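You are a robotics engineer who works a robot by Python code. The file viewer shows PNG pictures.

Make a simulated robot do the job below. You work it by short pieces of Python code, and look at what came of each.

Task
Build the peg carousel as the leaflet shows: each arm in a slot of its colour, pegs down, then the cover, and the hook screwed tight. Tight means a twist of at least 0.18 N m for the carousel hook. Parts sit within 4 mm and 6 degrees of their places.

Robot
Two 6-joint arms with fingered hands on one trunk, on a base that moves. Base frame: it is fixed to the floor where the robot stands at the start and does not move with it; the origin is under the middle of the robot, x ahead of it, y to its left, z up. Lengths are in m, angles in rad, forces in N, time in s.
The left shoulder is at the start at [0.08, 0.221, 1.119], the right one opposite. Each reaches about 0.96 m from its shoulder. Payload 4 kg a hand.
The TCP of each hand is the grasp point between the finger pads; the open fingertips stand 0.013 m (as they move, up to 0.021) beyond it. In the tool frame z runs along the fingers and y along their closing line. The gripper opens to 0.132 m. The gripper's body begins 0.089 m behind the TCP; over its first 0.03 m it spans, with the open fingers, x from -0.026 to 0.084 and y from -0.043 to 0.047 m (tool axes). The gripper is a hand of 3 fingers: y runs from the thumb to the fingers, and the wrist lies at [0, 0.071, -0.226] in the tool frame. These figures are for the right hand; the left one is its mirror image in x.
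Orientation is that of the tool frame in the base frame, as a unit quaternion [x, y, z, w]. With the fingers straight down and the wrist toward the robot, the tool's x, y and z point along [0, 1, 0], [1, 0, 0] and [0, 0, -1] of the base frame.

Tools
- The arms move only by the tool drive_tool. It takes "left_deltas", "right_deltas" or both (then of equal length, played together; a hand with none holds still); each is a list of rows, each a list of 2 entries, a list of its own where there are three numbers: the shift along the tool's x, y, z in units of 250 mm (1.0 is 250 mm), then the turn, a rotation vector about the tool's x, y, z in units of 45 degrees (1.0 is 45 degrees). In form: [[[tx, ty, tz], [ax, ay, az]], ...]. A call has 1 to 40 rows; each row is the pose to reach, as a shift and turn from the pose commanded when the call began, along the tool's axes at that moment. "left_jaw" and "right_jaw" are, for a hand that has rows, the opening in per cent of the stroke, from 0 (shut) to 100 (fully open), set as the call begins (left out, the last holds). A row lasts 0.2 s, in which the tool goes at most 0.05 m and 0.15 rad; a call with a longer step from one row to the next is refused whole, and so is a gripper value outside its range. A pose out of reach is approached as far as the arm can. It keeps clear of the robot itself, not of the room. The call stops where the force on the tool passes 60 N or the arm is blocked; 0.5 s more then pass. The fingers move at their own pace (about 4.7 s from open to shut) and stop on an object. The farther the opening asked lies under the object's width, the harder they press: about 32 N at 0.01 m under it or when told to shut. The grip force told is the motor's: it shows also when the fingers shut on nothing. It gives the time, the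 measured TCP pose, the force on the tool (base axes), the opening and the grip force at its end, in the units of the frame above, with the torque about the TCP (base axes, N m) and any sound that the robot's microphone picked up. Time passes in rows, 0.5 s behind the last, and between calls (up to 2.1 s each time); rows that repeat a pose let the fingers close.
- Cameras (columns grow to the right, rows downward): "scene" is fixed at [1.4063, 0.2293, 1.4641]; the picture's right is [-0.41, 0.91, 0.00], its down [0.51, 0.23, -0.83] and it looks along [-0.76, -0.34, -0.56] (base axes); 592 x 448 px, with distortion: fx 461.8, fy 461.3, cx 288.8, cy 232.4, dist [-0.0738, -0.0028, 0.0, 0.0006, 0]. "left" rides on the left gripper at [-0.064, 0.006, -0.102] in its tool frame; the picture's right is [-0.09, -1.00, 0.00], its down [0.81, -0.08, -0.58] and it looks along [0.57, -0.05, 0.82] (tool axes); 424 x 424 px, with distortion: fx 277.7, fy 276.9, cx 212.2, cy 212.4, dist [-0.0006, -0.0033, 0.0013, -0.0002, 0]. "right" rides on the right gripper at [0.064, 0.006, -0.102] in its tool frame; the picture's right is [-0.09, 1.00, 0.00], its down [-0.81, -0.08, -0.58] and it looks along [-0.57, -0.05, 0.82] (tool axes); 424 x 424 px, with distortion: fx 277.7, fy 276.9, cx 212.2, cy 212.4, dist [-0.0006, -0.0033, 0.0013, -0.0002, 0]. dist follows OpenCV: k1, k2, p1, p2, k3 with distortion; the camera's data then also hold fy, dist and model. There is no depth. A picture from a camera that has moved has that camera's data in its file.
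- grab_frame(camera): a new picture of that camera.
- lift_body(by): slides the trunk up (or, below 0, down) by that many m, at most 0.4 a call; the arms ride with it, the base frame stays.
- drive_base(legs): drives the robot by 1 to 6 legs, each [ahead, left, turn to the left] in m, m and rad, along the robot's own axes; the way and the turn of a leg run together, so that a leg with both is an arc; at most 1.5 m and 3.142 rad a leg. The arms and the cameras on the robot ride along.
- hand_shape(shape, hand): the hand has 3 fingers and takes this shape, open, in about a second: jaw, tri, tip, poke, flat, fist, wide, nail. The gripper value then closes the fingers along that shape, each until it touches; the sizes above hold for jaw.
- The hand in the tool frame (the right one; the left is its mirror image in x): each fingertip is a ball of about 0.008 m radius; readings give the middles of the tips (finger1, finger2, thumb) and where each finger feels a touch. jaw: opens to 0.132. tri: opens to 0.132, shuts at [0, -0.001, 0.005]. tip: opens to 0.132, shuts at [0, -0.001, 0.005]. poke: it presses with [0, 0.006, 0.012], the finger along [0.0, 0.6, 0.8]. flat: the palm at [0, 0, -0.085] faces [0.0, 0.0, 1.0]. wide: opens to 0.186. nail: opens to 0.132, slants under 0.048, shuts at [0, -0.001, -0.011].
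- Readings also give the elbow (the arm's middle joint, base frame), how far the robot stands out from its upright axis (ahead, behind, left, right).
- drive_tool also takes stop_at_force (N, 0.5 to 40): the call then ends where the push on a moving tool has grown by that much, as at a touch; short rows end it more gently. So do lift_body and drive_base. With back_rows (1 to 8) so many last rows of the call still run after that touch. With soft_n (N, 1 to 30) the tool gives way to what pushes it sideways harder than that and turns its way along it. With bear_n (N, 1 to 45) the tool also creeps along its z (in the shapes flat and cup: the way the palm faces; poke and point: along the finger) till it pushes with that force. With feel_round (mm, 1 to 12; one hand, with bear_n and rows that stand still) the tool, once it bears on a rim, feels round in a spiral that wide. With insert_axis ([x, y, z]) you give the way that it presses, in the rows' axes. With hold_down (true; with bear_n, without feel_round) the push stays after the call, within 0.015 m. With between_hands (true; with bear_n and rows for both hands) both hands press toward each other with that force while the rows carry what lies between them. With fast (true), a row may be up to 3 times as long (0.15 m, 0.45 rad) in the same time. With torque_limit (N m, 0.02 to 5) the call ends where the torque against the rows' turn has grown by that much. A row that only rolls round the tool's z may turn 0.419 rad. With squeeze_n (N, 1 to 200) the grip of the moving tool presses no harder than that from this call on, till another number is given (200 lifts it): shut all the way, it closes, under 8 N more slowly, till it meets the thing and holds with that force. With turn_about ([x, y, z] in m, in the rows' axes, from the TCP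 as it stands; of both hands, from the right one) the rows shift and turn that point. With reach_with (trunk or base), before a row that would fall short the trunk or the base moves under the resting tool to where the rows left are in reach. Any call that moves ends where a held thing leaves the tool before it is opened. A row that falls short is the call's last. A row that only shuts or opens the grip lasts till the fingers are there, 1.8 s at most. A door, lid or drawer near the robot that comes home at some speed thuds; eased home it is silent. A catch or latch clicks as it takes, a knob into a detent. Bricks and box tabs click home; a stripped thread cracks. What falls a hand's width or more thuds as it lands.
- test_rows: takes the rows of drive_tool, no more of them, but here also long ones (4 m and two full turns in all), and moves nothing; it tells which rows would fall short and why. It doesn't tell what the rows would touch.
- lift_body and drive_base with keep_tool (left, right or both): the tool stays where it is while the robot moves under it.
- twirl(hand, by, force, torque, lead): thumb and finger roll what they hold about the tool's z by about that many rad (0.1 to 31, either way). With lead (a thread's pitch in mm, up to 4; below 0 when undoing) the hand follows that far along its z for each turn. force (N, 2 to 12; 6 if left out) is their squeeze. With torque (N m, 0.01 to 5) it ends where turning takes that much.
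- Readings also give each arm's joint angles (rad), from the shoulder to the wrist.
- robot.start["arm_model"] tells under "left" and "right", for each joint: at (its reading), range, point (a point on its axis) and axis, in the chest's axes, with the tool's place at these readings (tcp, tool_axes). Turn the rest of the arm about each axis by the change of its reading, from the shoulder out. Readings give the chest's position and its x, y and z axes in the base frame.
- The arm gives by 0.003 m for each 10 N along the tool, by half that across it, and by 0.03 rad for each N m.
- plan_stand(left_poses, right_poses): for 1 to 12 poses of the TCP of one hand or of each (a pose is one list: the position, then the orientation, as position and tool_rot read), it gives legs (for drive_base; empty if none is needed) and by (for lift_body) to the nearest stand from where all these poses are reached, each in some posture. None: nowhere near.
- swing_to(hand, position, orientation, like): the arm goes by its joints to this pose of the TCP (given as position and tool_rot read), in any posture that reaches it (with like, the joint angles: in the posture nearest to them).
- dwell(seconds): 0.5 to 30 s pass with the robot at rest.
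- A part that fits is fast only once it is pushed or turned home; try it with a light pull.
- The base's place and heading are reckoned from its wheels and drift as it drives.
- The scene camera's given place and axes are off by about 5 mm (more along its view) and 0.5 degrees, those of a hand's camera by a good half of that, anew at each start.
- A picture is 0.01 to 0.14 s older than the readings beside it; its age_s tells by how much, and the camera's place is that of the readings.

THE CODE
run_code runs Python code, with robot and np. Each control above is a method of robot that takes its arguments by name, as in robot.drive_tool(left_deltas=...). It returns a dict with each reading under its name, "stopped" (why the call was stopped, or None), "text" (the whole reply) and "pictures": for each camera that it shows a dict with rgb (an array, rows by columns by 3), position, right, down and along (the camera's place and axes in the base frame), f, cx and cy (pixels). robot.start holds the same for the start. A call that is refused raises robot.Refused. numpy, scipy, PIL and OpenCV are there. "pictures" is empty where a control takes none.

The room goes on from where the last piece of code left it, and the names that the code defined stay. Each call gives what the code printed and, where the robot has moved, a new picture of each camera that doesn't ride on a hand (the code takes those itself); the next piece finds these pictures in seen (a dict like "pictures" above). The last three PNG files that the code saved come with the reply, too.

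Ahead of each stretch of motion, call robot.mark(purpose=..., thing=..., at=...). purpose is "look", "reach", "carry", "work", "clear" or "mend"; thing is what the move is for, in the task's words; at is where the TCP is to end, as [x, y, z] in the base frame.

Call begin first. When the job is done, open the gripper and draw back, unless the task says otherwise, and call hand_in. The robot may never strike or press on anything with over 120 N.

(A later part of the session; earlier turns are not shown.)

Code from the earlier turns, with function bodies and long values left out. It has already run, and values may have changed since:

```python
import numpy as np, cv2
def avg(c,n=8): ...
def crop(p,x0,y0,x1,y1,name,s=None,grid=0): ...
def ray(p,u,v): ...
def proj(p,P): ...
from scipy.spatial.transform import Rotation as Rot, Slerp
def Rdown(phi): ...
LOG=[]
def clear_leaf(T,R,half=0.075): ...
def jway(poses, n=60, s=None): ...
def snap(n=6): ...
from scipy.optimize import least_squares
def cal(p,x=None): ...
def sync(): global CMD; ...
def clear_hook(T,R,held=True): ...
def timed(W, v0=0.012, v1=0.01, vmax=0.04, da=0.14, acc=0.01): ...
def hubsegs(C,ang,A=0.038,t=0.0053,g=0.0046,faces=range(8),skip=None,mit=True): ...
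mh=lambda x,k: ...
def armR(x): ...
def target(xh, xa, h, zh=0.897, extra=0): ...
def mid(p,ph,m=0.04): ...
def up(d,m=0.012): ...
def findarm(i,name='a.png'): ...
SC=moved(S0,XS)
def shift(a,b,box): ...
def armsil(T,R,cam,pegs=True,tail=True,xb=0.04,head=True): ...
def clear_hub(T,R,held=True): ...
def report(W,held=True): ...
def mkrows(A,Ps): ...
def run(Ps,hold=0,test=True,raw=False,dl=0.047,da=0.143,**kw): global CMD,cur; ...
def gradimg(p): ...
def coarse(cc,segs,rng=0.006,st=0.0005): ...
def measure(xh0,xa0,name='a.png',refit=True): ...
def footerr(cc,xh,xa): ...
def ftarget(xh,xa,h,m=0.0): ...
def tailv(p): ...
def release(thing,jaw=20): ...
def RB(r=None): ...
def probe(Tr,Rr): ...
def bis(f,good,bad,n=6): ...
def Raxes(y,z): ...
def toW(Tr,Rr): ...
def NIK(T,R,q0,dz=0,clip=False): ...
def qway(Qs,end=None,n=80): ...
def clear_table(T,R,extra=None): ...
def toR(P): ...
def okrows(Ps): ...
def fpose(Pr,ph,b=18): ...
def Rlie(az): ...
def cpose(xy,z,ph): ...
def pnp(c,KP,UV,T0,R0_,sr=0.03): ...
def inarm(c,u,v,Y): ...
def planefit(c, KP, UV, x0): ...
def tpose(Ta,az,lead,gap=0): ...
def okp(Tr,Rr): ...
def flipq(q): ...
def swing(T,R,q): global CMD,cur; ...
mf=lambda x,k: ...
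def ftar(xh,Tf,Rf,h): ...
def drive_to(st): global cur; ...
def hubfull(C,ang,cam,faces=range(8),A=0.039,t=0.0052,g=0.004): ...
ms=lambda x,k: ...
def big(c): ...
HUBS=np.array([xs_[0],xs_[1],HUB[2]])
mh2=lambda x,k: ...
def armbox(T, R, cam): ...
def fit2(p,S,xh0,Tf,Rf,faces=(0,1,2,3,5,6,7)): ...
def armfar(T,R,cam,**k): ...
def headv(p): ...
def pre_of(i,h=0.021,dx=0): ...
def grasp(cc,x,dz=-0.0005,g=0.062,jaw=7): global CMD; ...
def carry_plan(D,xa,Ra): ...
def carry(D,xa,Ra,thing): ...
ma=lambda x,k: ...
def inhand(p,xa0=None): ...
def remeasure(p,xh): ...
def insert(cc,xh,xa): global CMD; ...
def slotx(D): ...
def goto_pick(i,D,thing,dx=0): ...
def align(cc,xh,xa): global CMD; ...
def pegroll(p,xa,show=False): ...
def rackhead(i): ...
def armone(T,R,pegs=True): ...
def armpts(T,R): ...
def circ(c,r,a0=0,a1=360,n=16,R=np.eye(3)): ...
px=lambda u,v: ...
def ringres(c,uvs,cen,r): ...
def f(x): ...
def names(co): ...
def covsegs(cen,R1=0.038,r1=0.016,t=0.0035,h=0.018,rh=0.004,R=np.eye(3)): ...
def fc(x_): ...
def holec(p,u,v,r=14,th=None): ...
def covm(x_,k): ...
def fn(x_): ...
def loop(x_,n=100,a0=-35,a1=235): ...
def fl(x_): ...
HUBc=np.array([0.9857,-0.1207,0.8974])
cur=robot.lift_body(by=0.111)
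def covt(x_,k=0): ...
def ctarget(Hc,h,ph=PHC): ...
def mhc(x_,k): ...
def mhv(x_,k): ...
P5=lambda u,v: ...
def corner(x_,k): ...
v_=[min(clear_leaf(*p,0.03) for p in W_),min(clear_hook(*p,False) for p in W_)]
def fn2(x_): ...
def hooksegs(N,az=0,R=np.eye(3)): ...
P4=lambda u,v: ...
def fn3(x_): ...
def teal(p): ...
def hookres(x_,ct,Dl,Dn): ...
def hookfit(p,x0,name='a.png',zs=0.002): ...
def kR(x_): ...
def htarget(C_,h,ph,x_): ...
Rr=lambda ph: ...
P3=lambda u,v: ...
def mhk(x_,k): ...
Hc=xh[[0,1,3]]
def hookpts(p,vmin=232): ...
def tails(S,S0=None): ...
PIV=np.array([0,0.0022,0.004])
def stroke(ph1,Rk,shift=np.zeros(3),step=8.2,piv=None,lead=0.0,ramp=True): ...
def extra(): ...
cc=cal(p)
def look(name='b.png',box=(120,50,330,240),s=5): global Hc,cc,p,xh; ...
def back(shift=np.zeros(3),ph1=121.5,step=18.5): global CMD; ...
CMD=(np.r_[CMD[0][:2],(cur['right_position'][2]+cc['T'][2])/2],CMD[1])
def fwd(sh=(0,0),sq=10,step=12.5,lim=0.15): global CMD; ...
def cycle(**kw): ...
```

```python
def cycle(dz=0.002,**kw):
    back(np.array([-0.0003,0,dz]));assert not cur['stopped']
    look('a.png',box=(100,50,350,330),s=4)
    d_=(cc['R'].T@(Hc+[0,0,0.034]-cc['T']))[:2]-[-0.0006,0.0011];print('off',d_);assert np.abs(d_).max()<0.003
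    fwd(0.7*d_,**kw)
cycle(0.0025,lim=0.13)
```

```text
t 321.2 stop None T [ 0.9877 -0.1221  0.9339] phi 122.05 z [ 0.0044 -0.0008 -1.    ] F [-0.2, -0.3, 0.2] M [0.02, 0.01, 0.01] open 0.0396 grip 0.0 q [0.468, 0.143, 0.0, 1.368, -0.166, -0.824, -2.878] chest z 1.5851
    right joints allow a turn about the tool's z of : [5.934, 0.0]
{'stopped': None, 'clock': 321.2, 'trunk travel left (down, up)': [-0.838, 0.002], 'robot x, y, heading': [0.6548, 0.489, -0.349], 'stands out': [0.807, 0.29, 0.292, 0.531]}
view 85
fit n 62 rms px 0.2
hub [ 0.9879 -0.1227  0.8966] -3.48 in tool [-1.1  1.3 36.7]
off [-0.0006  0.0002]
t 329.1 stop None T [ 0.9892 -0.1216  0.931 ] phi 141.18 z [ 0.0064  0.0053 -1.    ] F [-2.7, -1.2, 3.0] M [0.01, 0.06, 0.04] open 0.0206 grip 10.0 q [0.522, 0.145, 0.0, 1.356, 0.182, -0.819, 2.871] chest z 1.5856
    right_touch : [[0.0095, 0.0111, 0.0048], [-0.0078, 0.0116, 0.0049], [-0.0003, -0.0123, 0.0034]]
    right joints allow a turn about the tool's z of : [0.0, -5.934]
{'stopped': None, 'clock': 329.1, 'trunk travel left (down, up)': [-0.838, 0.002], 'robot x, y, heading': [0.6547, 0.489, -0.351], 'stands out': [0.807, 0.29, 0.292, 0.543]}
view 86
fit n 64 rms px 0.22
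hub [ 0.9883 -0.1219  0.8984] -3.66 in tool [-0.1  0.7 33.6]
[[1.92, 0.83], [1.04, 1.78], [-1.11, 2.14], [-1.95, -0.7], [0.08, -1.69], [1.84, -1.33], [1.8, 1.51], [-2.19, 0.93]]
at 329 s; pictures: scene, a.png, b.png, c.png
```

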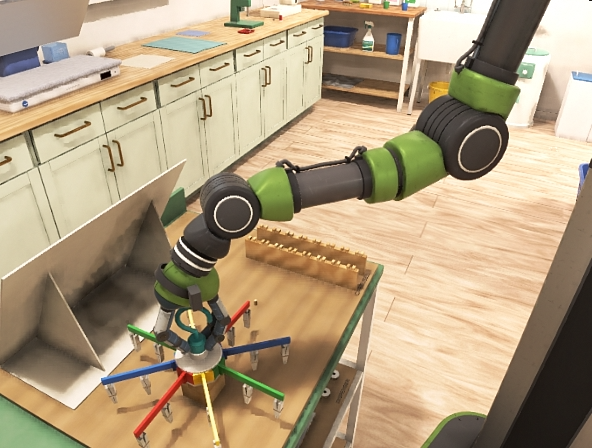

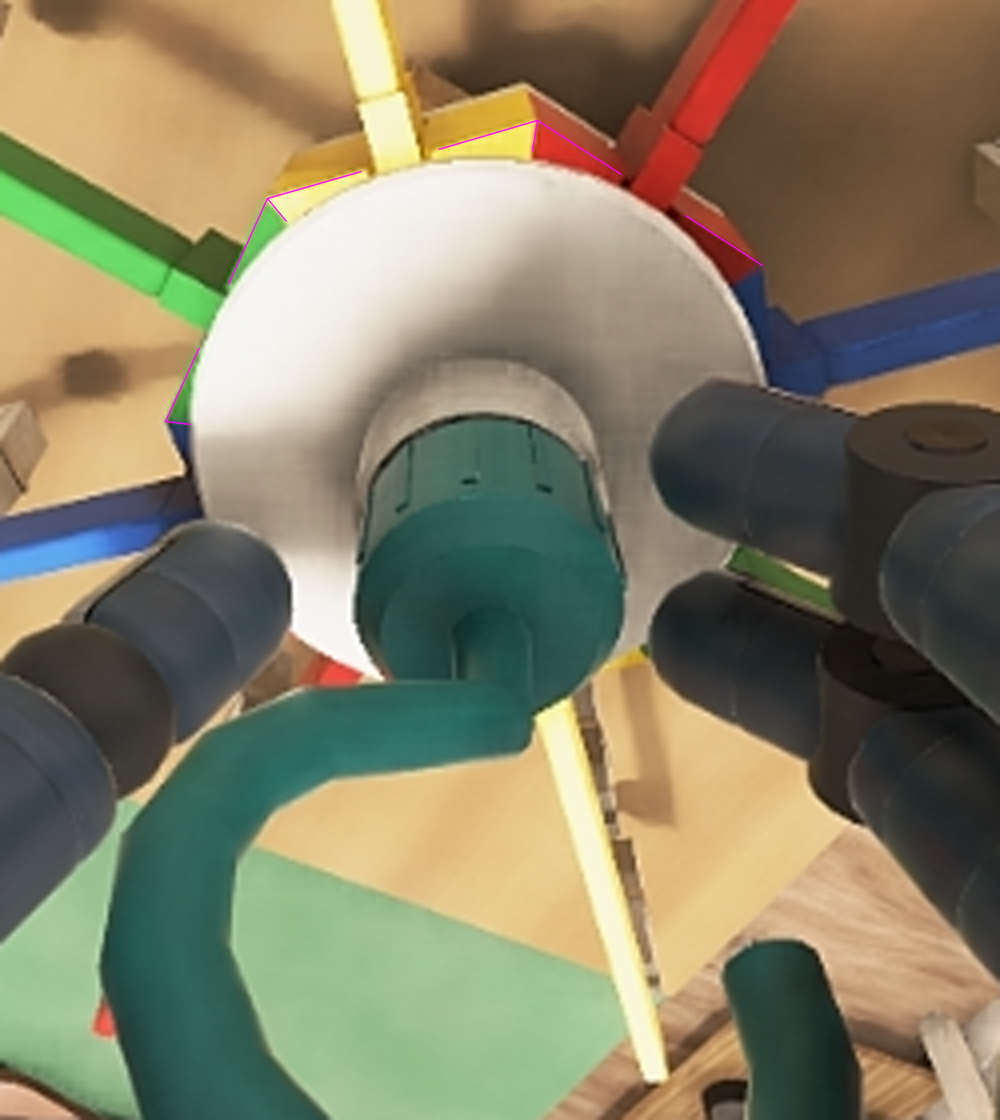

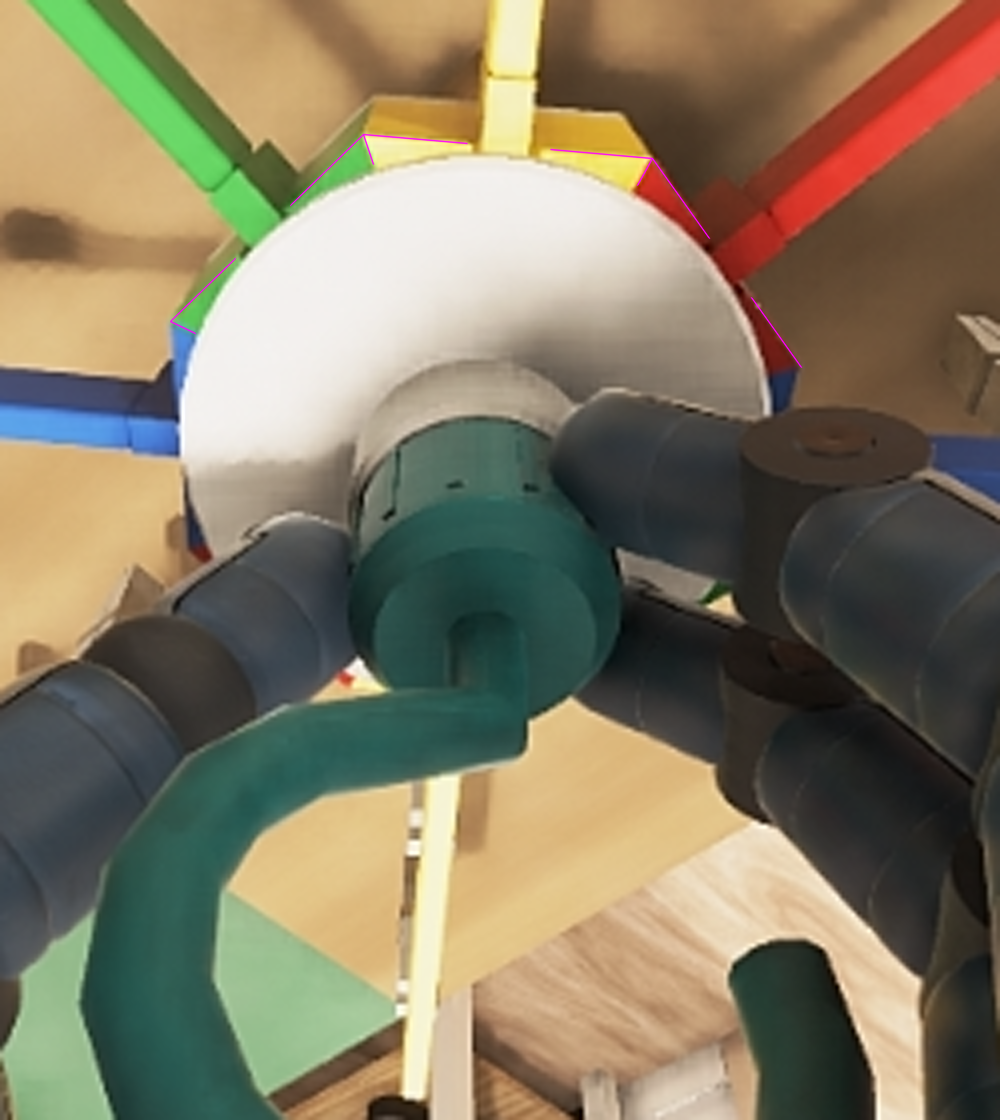

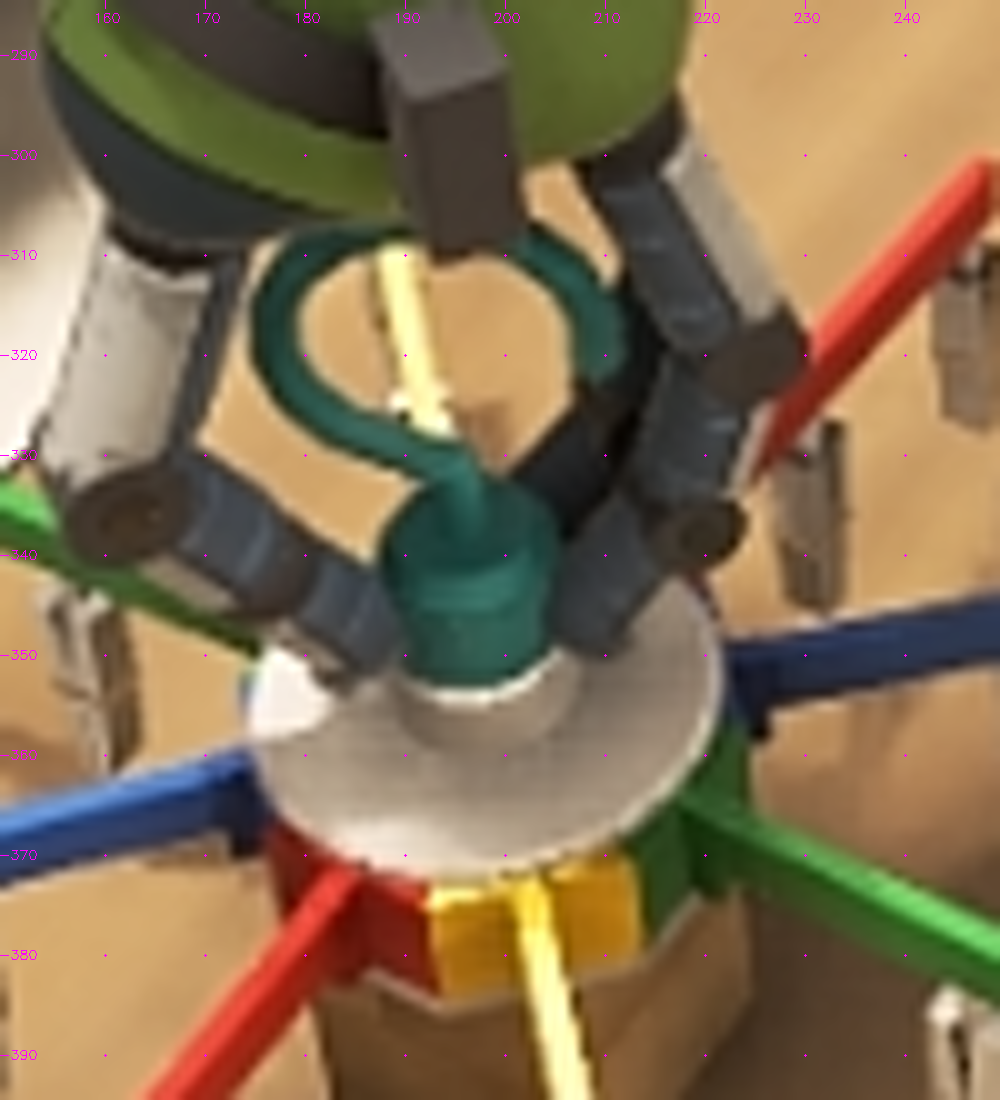

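```python
cycle(0.003,lim=0.12,sq=9,step=9.5)
```

```text
t 335.3 stop None T [ 0.9887 -0.1225  0.9345] phi 121.58 z [ 0.0044 -0.0008 -1.    ] F [0.3, -0.4, 0.2] M [-0.02, -0.02, 0.02] open 0.0381 grip 0.0 q [0.466, 0.143, 0.0, 1.365, -0.175, -0.824, -2.866] chest z 1.5847
    right joints allow a turn about the tool's z of : [5.934, 0.0]
{'stopped': None, 'clock': 335.3, 'trunk travel left (down, up)': [-0.838, 0.002], 'robot x, y, heading': [0.6548, 0.489, -0.349], 'stands out': [0.807, 0.29, 0.292, 0.53]}
view 87
fit n 62 rms px 0.21
hub [ 0.9879 -0.1218  0.8971] -2.99 in tool [-0.6  1.1 35.4]
off [-0.0001 -0.0001]
t 341.8 stop stopped in row 20 (right hand): the torque grew by the amount asked; the commanded pose is now the measured one T [ 0.9857 -0.1189  0.9302] phi -38.92 z [ 0.0001  0.0045 -1.    ] F [-0.3, 1.1, 1.4] M [-0.01, -0.03, 0.07] open 0.0196 grip 9.1 q [0.475, 0.648, 0.0, 0.579, -0.098, -1.918, -0.147] chest z 1.5845
    right_touch : [[0.0078, 0.0136, 0.0044], [-0.008, 0.0147, 0.0056], [-0.0003, -0.0108, 0.004]]
    right joints allow a turn about the tool's z of : [3.142, -2.793]
    stopped in row 20 (right hand) : the torque grew by the amount asked; the commanded pose is now the measured one
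{'stopped': 'stopped in row 20 (right hand): the torque grew by the amount asked; the commanded pose is now the measured one', 'clock': 341.8, 'trunk travel left (down, up)': [-0.838, 0.002], 'robot x, y, heading': [0.6548, 0.489, -0.349], 'stands out': [0.807, 0.29, 0.292, 0.538], 'stopped in row 20 (right hand)': 'the torque grew by the amount asked; the commanded pose is now the measured one'}
view 88
fit n 51 rms px 0.56
hub [ 0.9839 -0.1232  0.8943] -2.38 in tool [-4.9  1.8 35.6]
[[2.49, 0.74], [1.17, 1.79], [-1.5, 2.31], [-2.63, -1.4], [0.1, -2.51], [2.38, -1.8], [-1.46, -11.61], [-3.38, 0.86]]
at 342 s; pictures: scene, a.png, b.png, c.png
```

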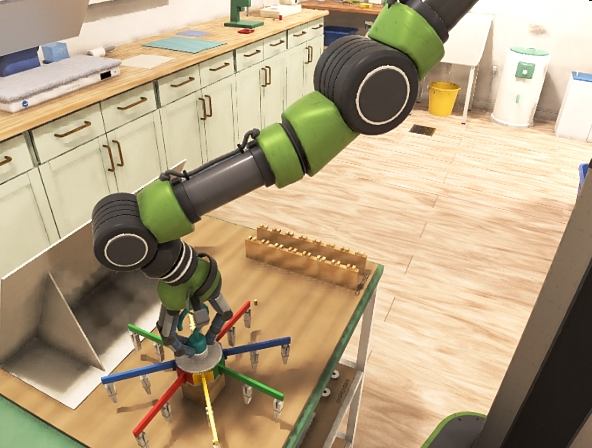

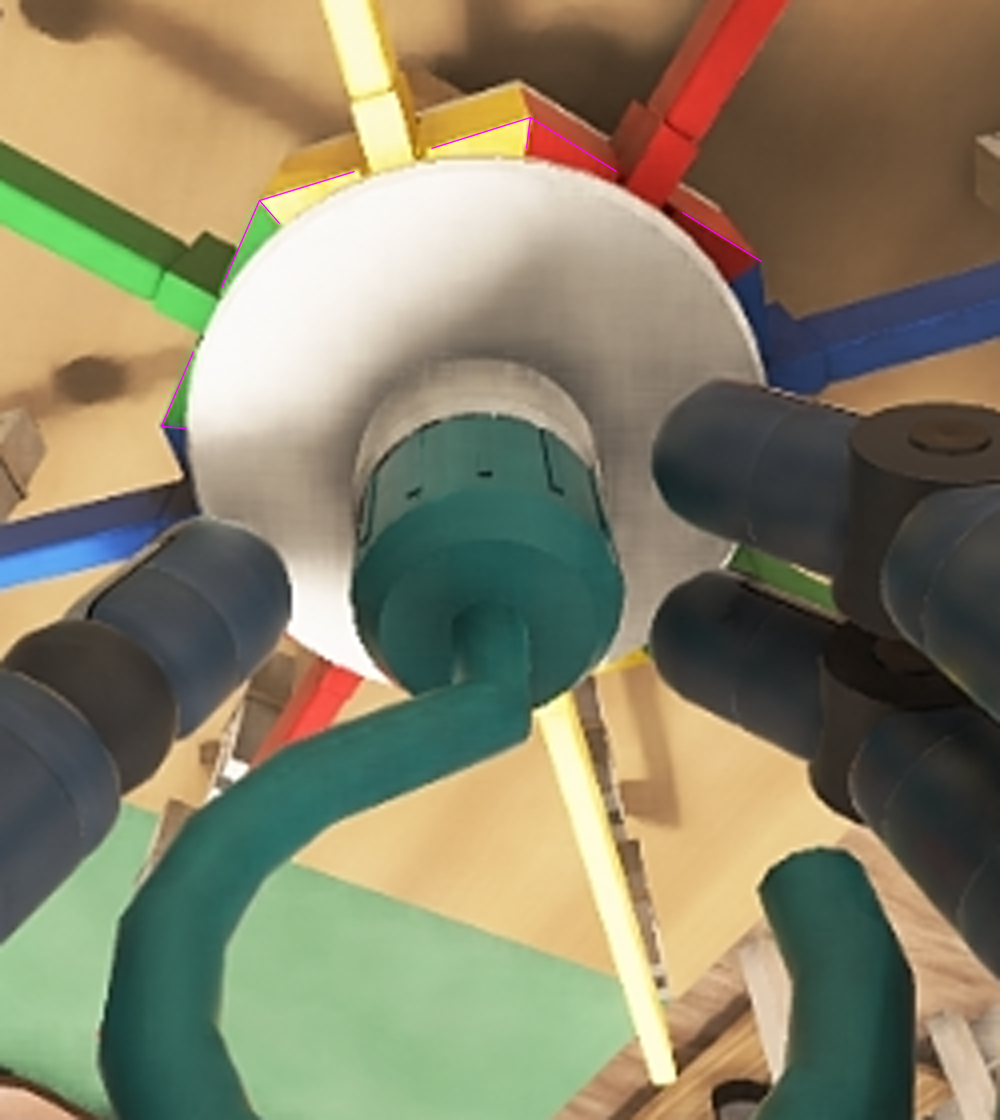

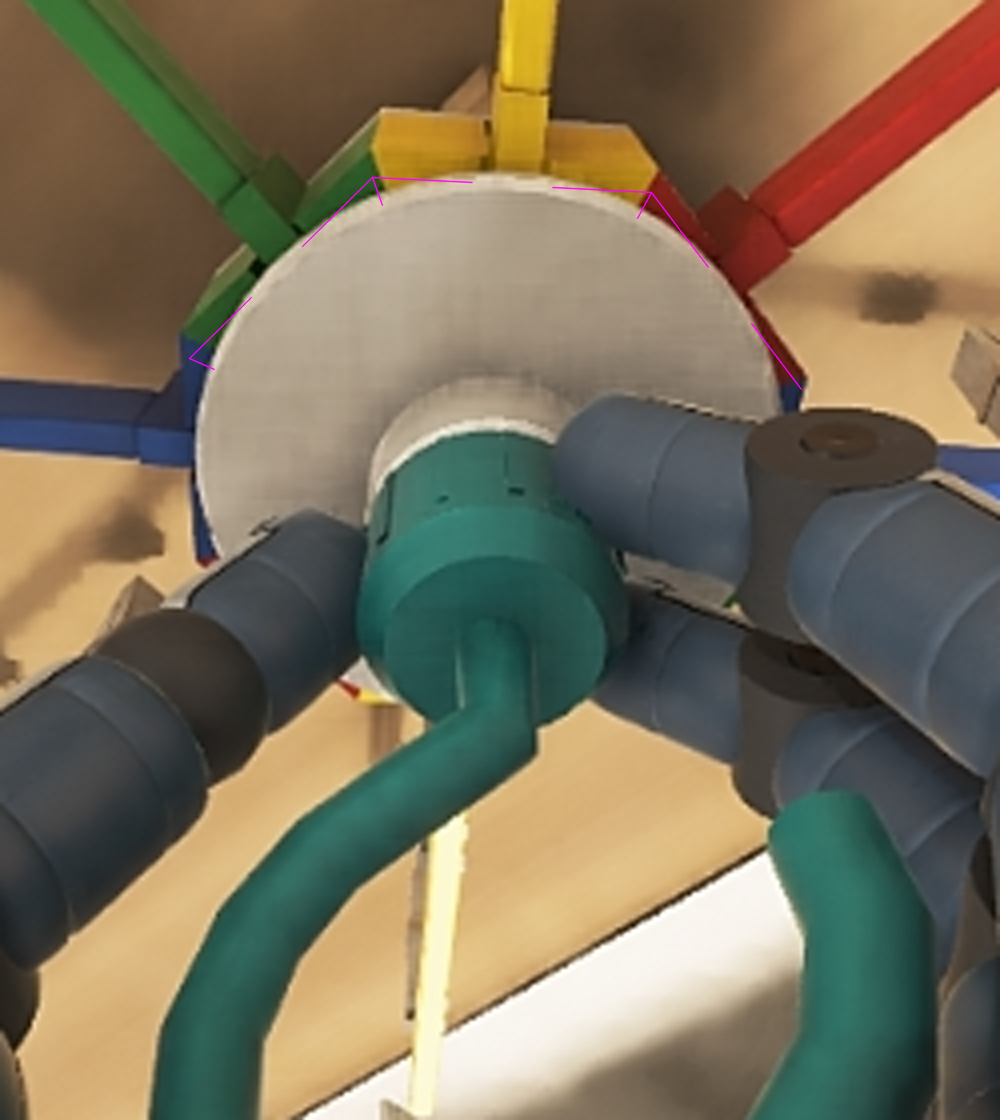

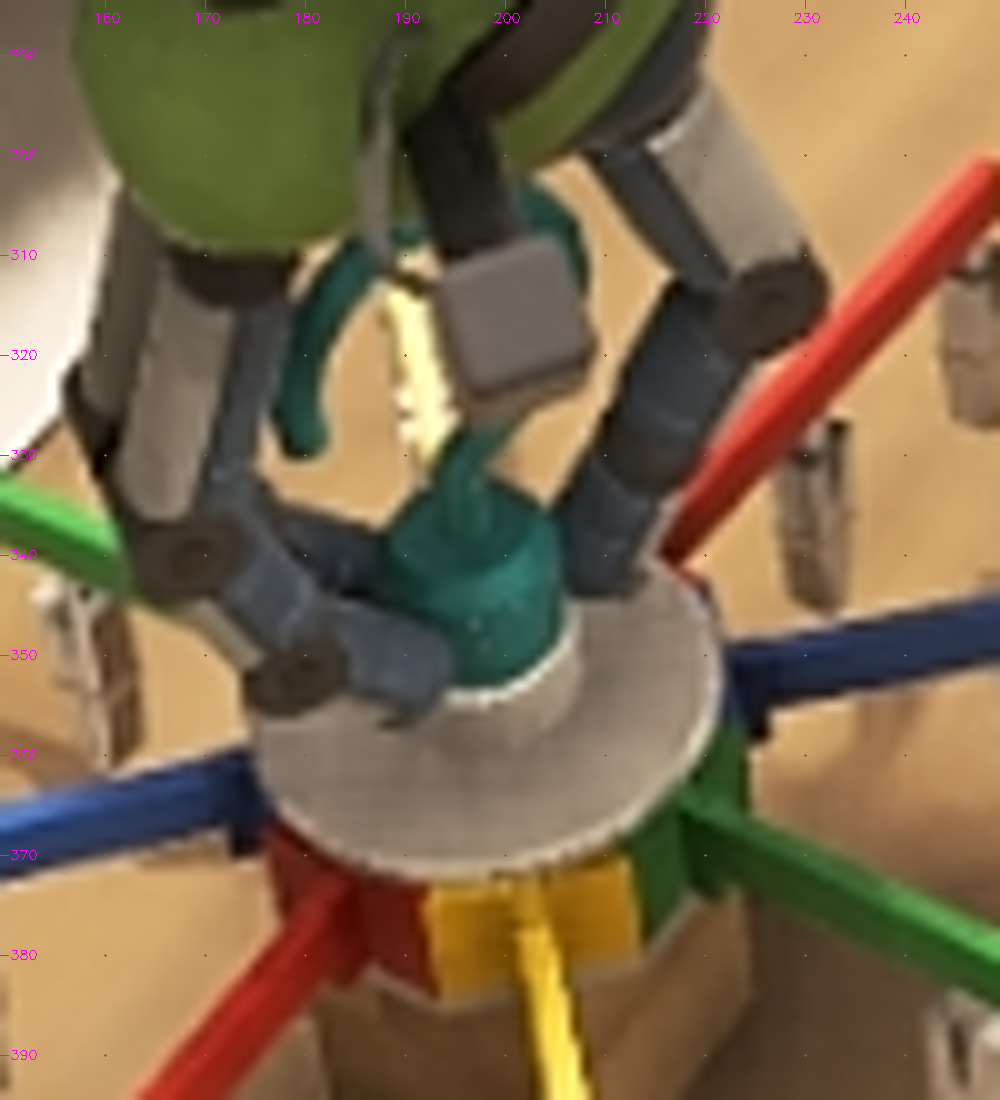

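```python
sync()
Ps=[CMD]+stroke(-39-22,np.eye(3),step=2.5,ramp=False)
run(Ps,raw=True,right_jaw=0,squeeze_n=28,bear_n=3,torque_limit=0.22);extra()
print([w for w in ('thud','click','sound','crack') if w in cur['text']])
p=snap();cc=cal(p);crop(p,100,50,350,330,'b.png',s=4)
S=avg('scene',6);print(tails(S));crop(S,150,285,250,395,'c.png',grid=10)
```

```text
t 343.3 stop stopped in row 5 (right hand): the torque grew by the amount asked; the commanded pose is now the measured one T [ 0.9861 -0.1185  0.9308] phi -43.33 z [ 0.001   0.0026 -1.    ] F [-2.8, 1.6, 3.1] M [-0.05, -0.07, 0.2] open 0.0196 grip 28.1 q [0.483, 0.648, 0.0, 0.579, -0.051, -1.918, -0.079] chest z 1.5845
    right_touch : [[0.0082, 0.0132, 0.0056], [-0.0094, 0.0137, 0.0052], [-0.0001, -0.012, 0.0032]]
    right joints allow a turn about the tool's z of : [3.142, -2.967]
    stopped in row 5 (right hand) : the torque grew by the amount asked; the commanded pose is now the measured one
{'stopped': 'stopped in row 5 (right hand): the torque grew by the amount asked; the commanded pose is now the measured one', 'clock': 343.3, 'trunk travel left (down, up)': [-0.838, 0.002], 'robot x, y, heading': [0.6548, 0.489, -0.349], 'stands out': [0.807, 0.29, 0.292, 0.543], 'stopped in row 5 (right hand)': 'the torque grew by the amount asked; the commanded pose is now the measured one'}
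[]
view 89
[[2.57, 0.73], [1.05, 2.06], [-1.63, 2.53], [-2.71, -1.37], [0.08, -2.41], [2.44, -1.73], [2.67, -0.45], [-3.57, 1.0]]
at 343 s; pictures: scene, b.png, c.png
```

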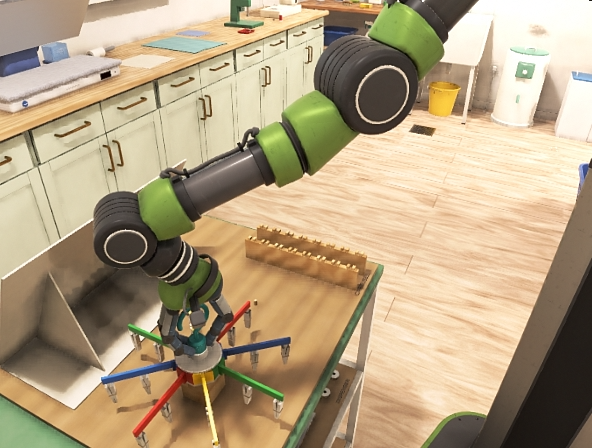

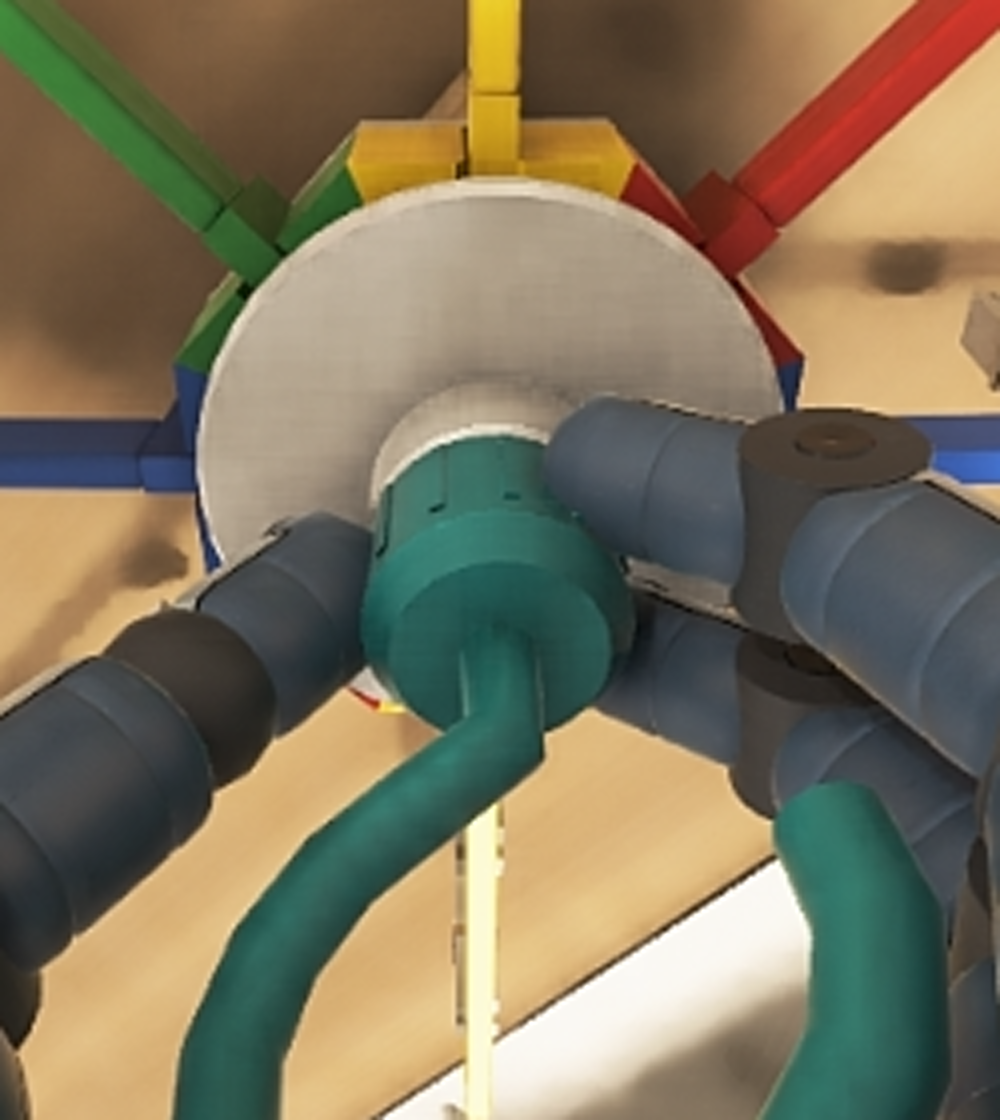

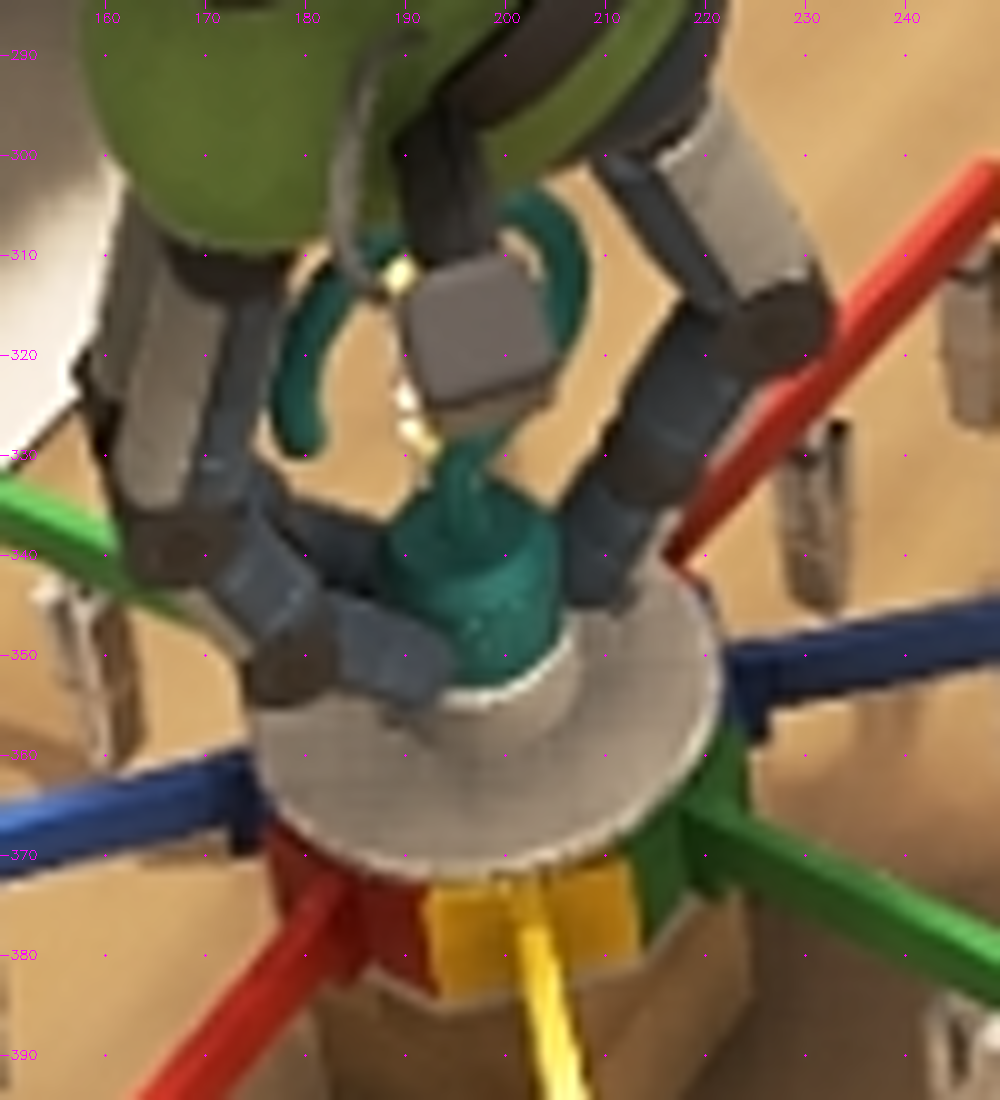

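```python
sync();ph_=np.degrees(np.arctan2(CMD[1][1,1],CMD[1][0,1]))
Ps=[(CMD[0],CMD[1]@Rot.from_rotvec([0,0,np.radians(a)]).as_matrix()) for a in (0.6,1.1,1.5,1.9)]
run(Ps,raw=True,torque_limit=0.16,test=False);extra()
print([w for w in ('thud','click','sound','crack') if w in cur['text']])
```

```text
t 344.5 stop None T [ 0.9862 -0.1184  0.9308] phi -44.97 z [ 0.0037  0.0015 -1.    ] F [-1.0, 2.4, 2.4] M [-0.02, -0.07, 0.32] open 0.0196 grip 27.6 q [0.487, 0.649, 0.0, 0.576, -0.033, -1.918, -0.056] chest z 1.5845
    right_touch : [[0.0079, 0.013, 0.0066], [-0.0088, 0.0136, 0.0049], [-0.0002, -0.0116, 0.0035]]
    right joints allow a turn about the tool's z of : [2.967, -2.967]
{'stopped': None, 'clock': 344.5, 'trunk travel left (down, up)': [-0.838, 0.002], 'robot x, y, heading': [0.6548, 0.489, -0.349], 'stands out': [0.807, 0.29, 0.292, 0.545]}
[]
at 344 s; pictures: scene
```

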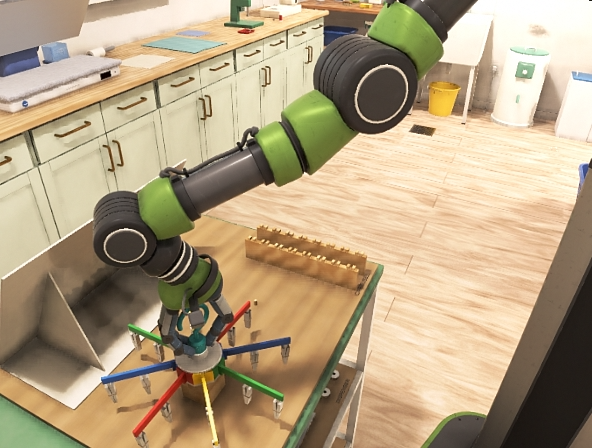

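```python
sync();A_=CMD[0].copy()
W_=jway([mid(A_+[0,0,0.03],-35),mid(A_+[0,0,0.075],-8),mid(A_+[-0.005,0.003,0.12],20),mid(np.array([0.91,-0.07,1.09]),55)],n=50)
Lc=np.r_[A_[:2],0.978]
def cl(T_,R_):
    P_=[]
    for x_,s_ in ((0.012,1),(-0.012,1),(0,-1)):
        for a,b in (((0.054,0.005),(0.068,-0.042)),((0.068,-0.042),(0.035,-0.09))):
            P_+=[(x_,s_*(a[0]+t*(b[0]-a[0])),a[1]+t*(b[1]-a[1])) for t in np.linspace(0,1,6)]
    return (np.linalg.norm(T_+np.array(P_)@R_.T-Lc,axis=1)-0.028-0.01).min()
v_=[min(cl(*w) for w in W_),min(clear_leaf(*w,0.055) for w in W_)];print(v_);assert v_[0]>0.011 and v_[1]>0.03
Ps=[CMD,CMD]+timed(W_,v0=0.01,v1=0.012,acc=0.008);t_=okrows(Ps);print(t_[:200]);assert t_.startswith('every')
robot.mark(purpose='clear',thing='hook',at=list(map(float,W_[-1][0])))
run([CMD],raw=True,hold=2,right_jaw=70,test=False)
print(cur['right_fingertips']);assert cur['right_opening']>0.075 and not any(cur.get('right_touch') or [])
run(Ps[2:],raw=True);print([w for w in ('thud','click','sound','crack') if w in cur['text']+LOG[-2]['text']])
p=snap();cc=cal(p);crop(p,0,0,424,424,'a.png',s=2.5)
S=avg('scene',10);crop(S,95,270,305,448,'b.png');print(tails(S))
```

```text
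[np.float64(0.010074871568855516), np.float64(0.12204347409317193)]
Traceback (most recent call last):
  File "code171", line 10, in <module>
    v_=[min(cl(*w) for w in W_),min(clear_leaf(*w,0.055) for w in W_)];print(v_);assert v_[0]>0.011 and v_[1]>0.03
                                                                                        ^^^^^^^^^^^^^^^^^^^^^^^^^^
AssertionError
at 344 s; pictures: none, as the robot has not moved
```

```python
cs=np.array([cl(*w) for w in W_]);print(cs[::3].round(3),cl(*CMD))
assert cs.min()>0.009
Ps=timed(W_,v0=0.01,v1=0.012,acc=0.008);t_=okrows(Ps);print(t_[:200]);assert t_.startswith('every')
robot.mark(purpose='clear',thing='hook',at=list(map(float,W_[-1][0])))
run([CMD],raw=True,hold=2,right_jaw=80,test=False)
print(cur['right_fingertips']);assert cur['right_opening']>0.07 and not any(cur.get('right_touch') or [])
run(Ps,raw=True);print([w for w in ('thud','click','sound','crack') if w in cur['text']+LOG[-2]['text']])
p=snap();cc=cal(p);crop(p,0,0,424,424,'a.png',s=2)
S=avg('scene',10);crop(S,95,270,305,448,'b.png');print(tails(S))
```

```text
[0.015 0.014 0.014 0.016 0.017 0.015 0.011 0.01  0.012 0.016 0.023 0.033 0.046 0.058 0.07  0.079 0.096] 0.01499187202421602
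every row is in reach
right fingertips at the last pose, as now bent (base frame): [[0.91, -0.048, 1.086], [0.93, -0.061, 1.085], [0.901, -0.081, 1.087]]
t 347.3 stop None T [ 0.9845 -0.1185  0.9305] phi -45.59 z [ 0.0029  0.0034 -1.    ] F [0.1, 0.2, -0.5] M [0.01, 0.03, 0.0] open 0.1058 grip 0.0 q [0.489, 0.639, 0.0, 0.595, -0.026, -1.929, -0.045] chest z 1.5842
    left_mean force : [0.04, 0.07, -0.07]
    right_mean force : [-0.17, 0.49, 0.46]
    right joints allow a turn about the tool's z of : [2.967, -2.967]
[[0.0119, 0.0601, 0.0059], [-0.0119, 0.0618, 0.005], [-0.0001, -0.0622, 0.0039]]
t 352.1 stop None T [ 0.9102 -0.0673  1.0895] phi 54.36 z [-0.0006 -0.0019 -1.    ] F [0.0, -0.4, 0.4] M [-0.02, -0.01, 0.0] open 0.1058 grip 0.1 q [0.375, 0.077, 0.0, 1.909, -0.721, -1.819, -1.92] chest z 1.5844
    right joints allow a turn about the tool's z of : [0.175, -1.047]
[]
view 90
[[2.46, 0.8], [1.44, 1.58], [-1.41, 2.37], [-2.37, -1.2], [0.08, -2.22], [2.27, -1.49], [-1.89, 4.24], [-3.1, 0.93]]
at 352 s; pictures: scene, a.png, b.png
```

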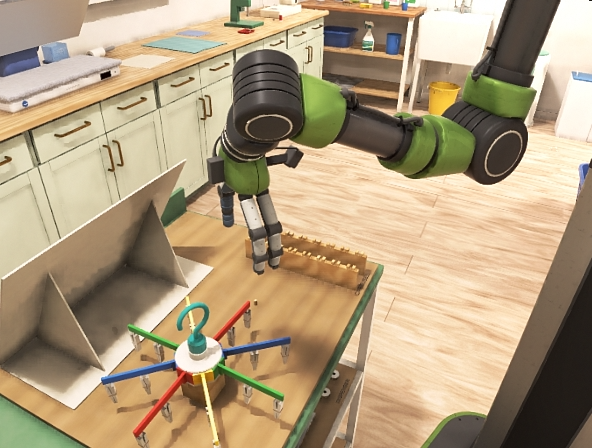

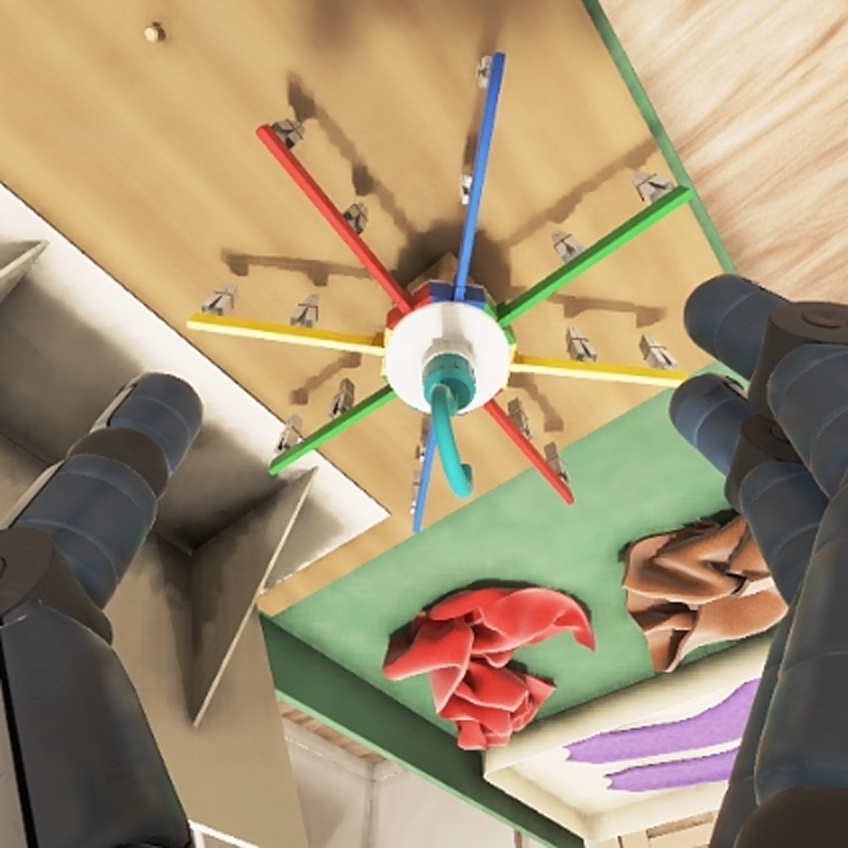

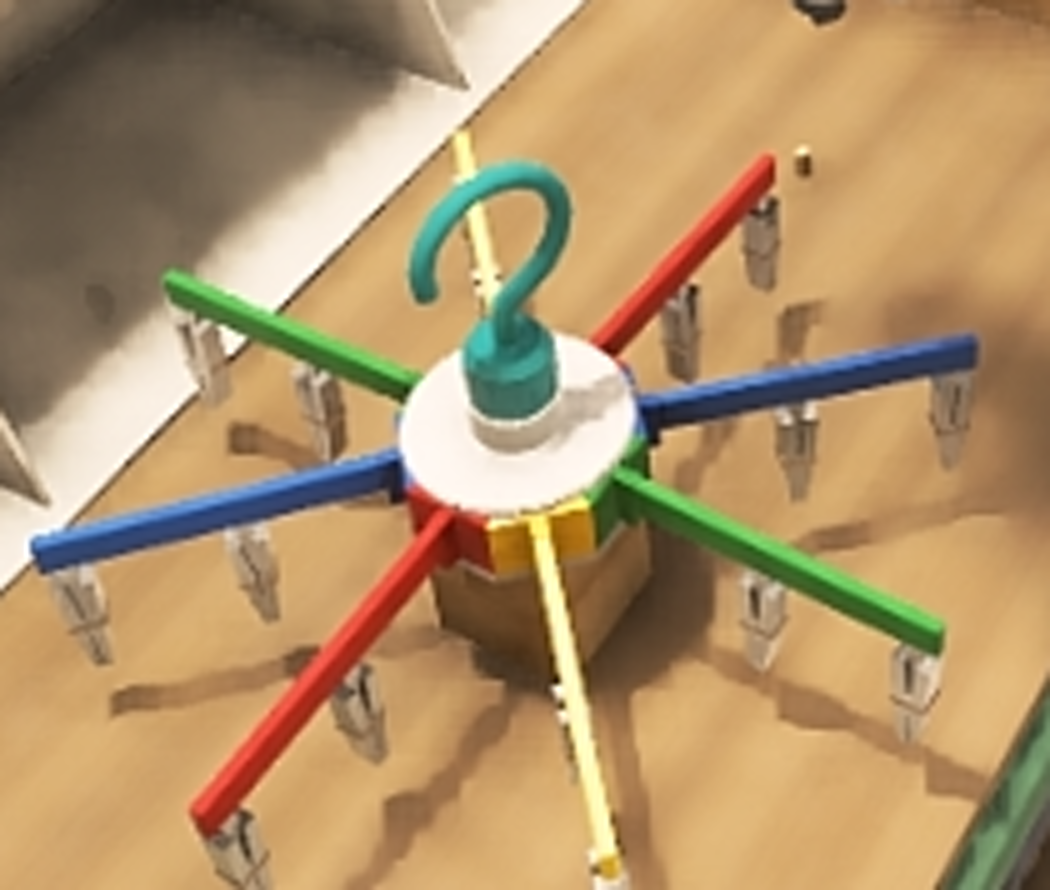

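```python
th=[(262,126),(499,53),(692,193),(573,502),(418,533),(272,473),(187,324)]
ts=[(768,157),(976,338),(943,630),(198,815),(32,544),(168,273),(461,133)]
ks=[4,3,2,0,7,6,5]
th=[(np.array(a)+.5)/2-.5 for a in th];ts=[(np.array(a)+.5)/5-.5+[95,270] for a in ts]
def tl(x_,k):a=x_[2]+k*np.pi/4;return np.array([x_[0]+0.1563*np.cos(a),x_[1]+0.1563*np.sin(a),x_[3]])
for c_v,U,H0 in ((cc,th,HUBc),(SC,ts,HUBS)):
    s_=least_squares(lambda x_:np.concatenate([proj(c_v,tl(x_,k)[None])[0]-u for k,u in zip(ks,U)]),[H0[0],H0[1],-0.07,0.895],x_scale=[.001,.001,.02,.001])
    print(s_.x,np.degrees(s_.x[2]),'tail miss mm',[round(1000*np.linalg.norm(np.cross(tl(s_.x,k)-ray(c_v,*u)[0],ray(c_v,*u)[1])),1) for k,u in zip(ks,U)])
crop(p,175,125,275,255,'a.png',s=8)
```

```text
[ 0.9901 -0.1246 -0.0627  0.8858] -3.5914017687333817 tail miss mm [np.float64(1.8), np.float64(1.0), np.float64(0.6), np.float64(0.8), np.float64(1.3), np.float64(0.6), np.float64(0.9)]
[ 0.9893 -0.1125 -0.0546  0.8803] -3.1297405666785667 tail miss mm [np.float64(1.6), np.float64(0.6), np.float64(1.1), np.float64(1.4), np.float64(0.9), np.float64(1.6), np.float64(1.1)]
at 352 s; pictures: a.png
```

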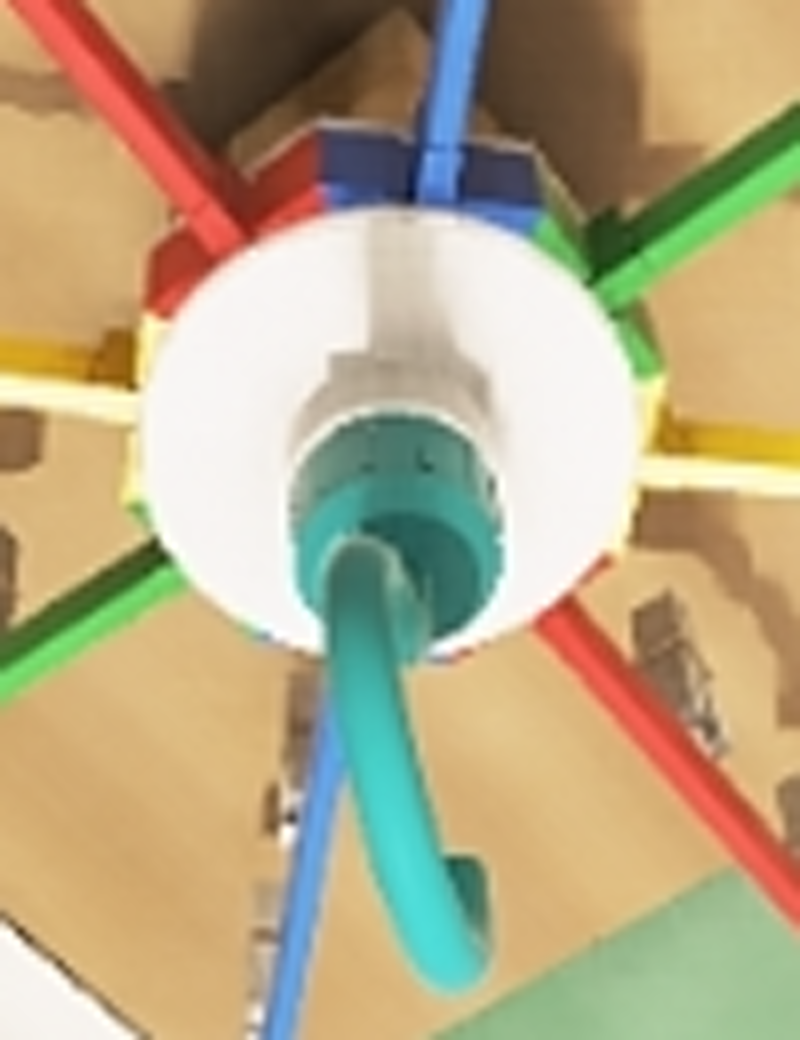

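```python
P8=lambda u,v:(175+(u+.5)/8-.5,125+(v+.5)/8-.5)
ob=[(3,P8(322,186)),(2,P8(545,200)),(1,P8(668,376)),(4,P8(143,312)),(5,P8(122,502)),(0,P8(615,552))]
s_=least_squares(lambda x_:np.r_[np.concatenate([proj(cc,corner(x_,k)[None])[0]-u for k,u in ob]),(x_[3]-0.8974)*700],[0.987,-0.122,-0.06,0.897],x_scale=[.001,.001,.02,.001]);print(s_.x,np.degrees(s_.x[2]),s_.fun.round(1));hx=s_.x
def tl2(x_,k,C_):a=x_[0]+k*np.pi/4;return np.array([C_[0]+x_[1]*np.cos(a),C_[1]+x_[1]*np.sin(a),C_[2]+x_[2]])
for c_v,U,C_ in ((cc,th,hx[[0,1,3]]),(SC,ts,HUBS)):
    s_=least_squares(lambda x_:np.concatenate([proj(c_v,tl2(x_,k,C_)[None])[0]-u for k,u in zip(ks,U)]),[-0.06,0.156,0],x_scale=[.02,.001,.001]);print(np.degrees(s_.x[0]),s_.x[1:],'droop deg',np.degrees((-s_.x[2]-0.0015)/0.128),np.abs(s_.fun).max())
```

```text
[ 0.9875 -0.1238 -0.0602  0.8967] -3.4472371419293633 [-0.6 -0.8  0.2  1.   0.3 -0.4 -0.6 -0.3 -0.2  0.   1.1  0.9 -0.5]
-3.6639828987393432 [ 0.1538 -0.0062] droop deg 2.085784351979935 2.077570412319915
-3.1350924708531402 [ 0.1537 -0.0071] droop deg 2.5106705356693952 0.9289645432040743
at 352 s; pictures: none, as the robot has not moved
```

Request:
hand_in()

```text
Handed in.
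```

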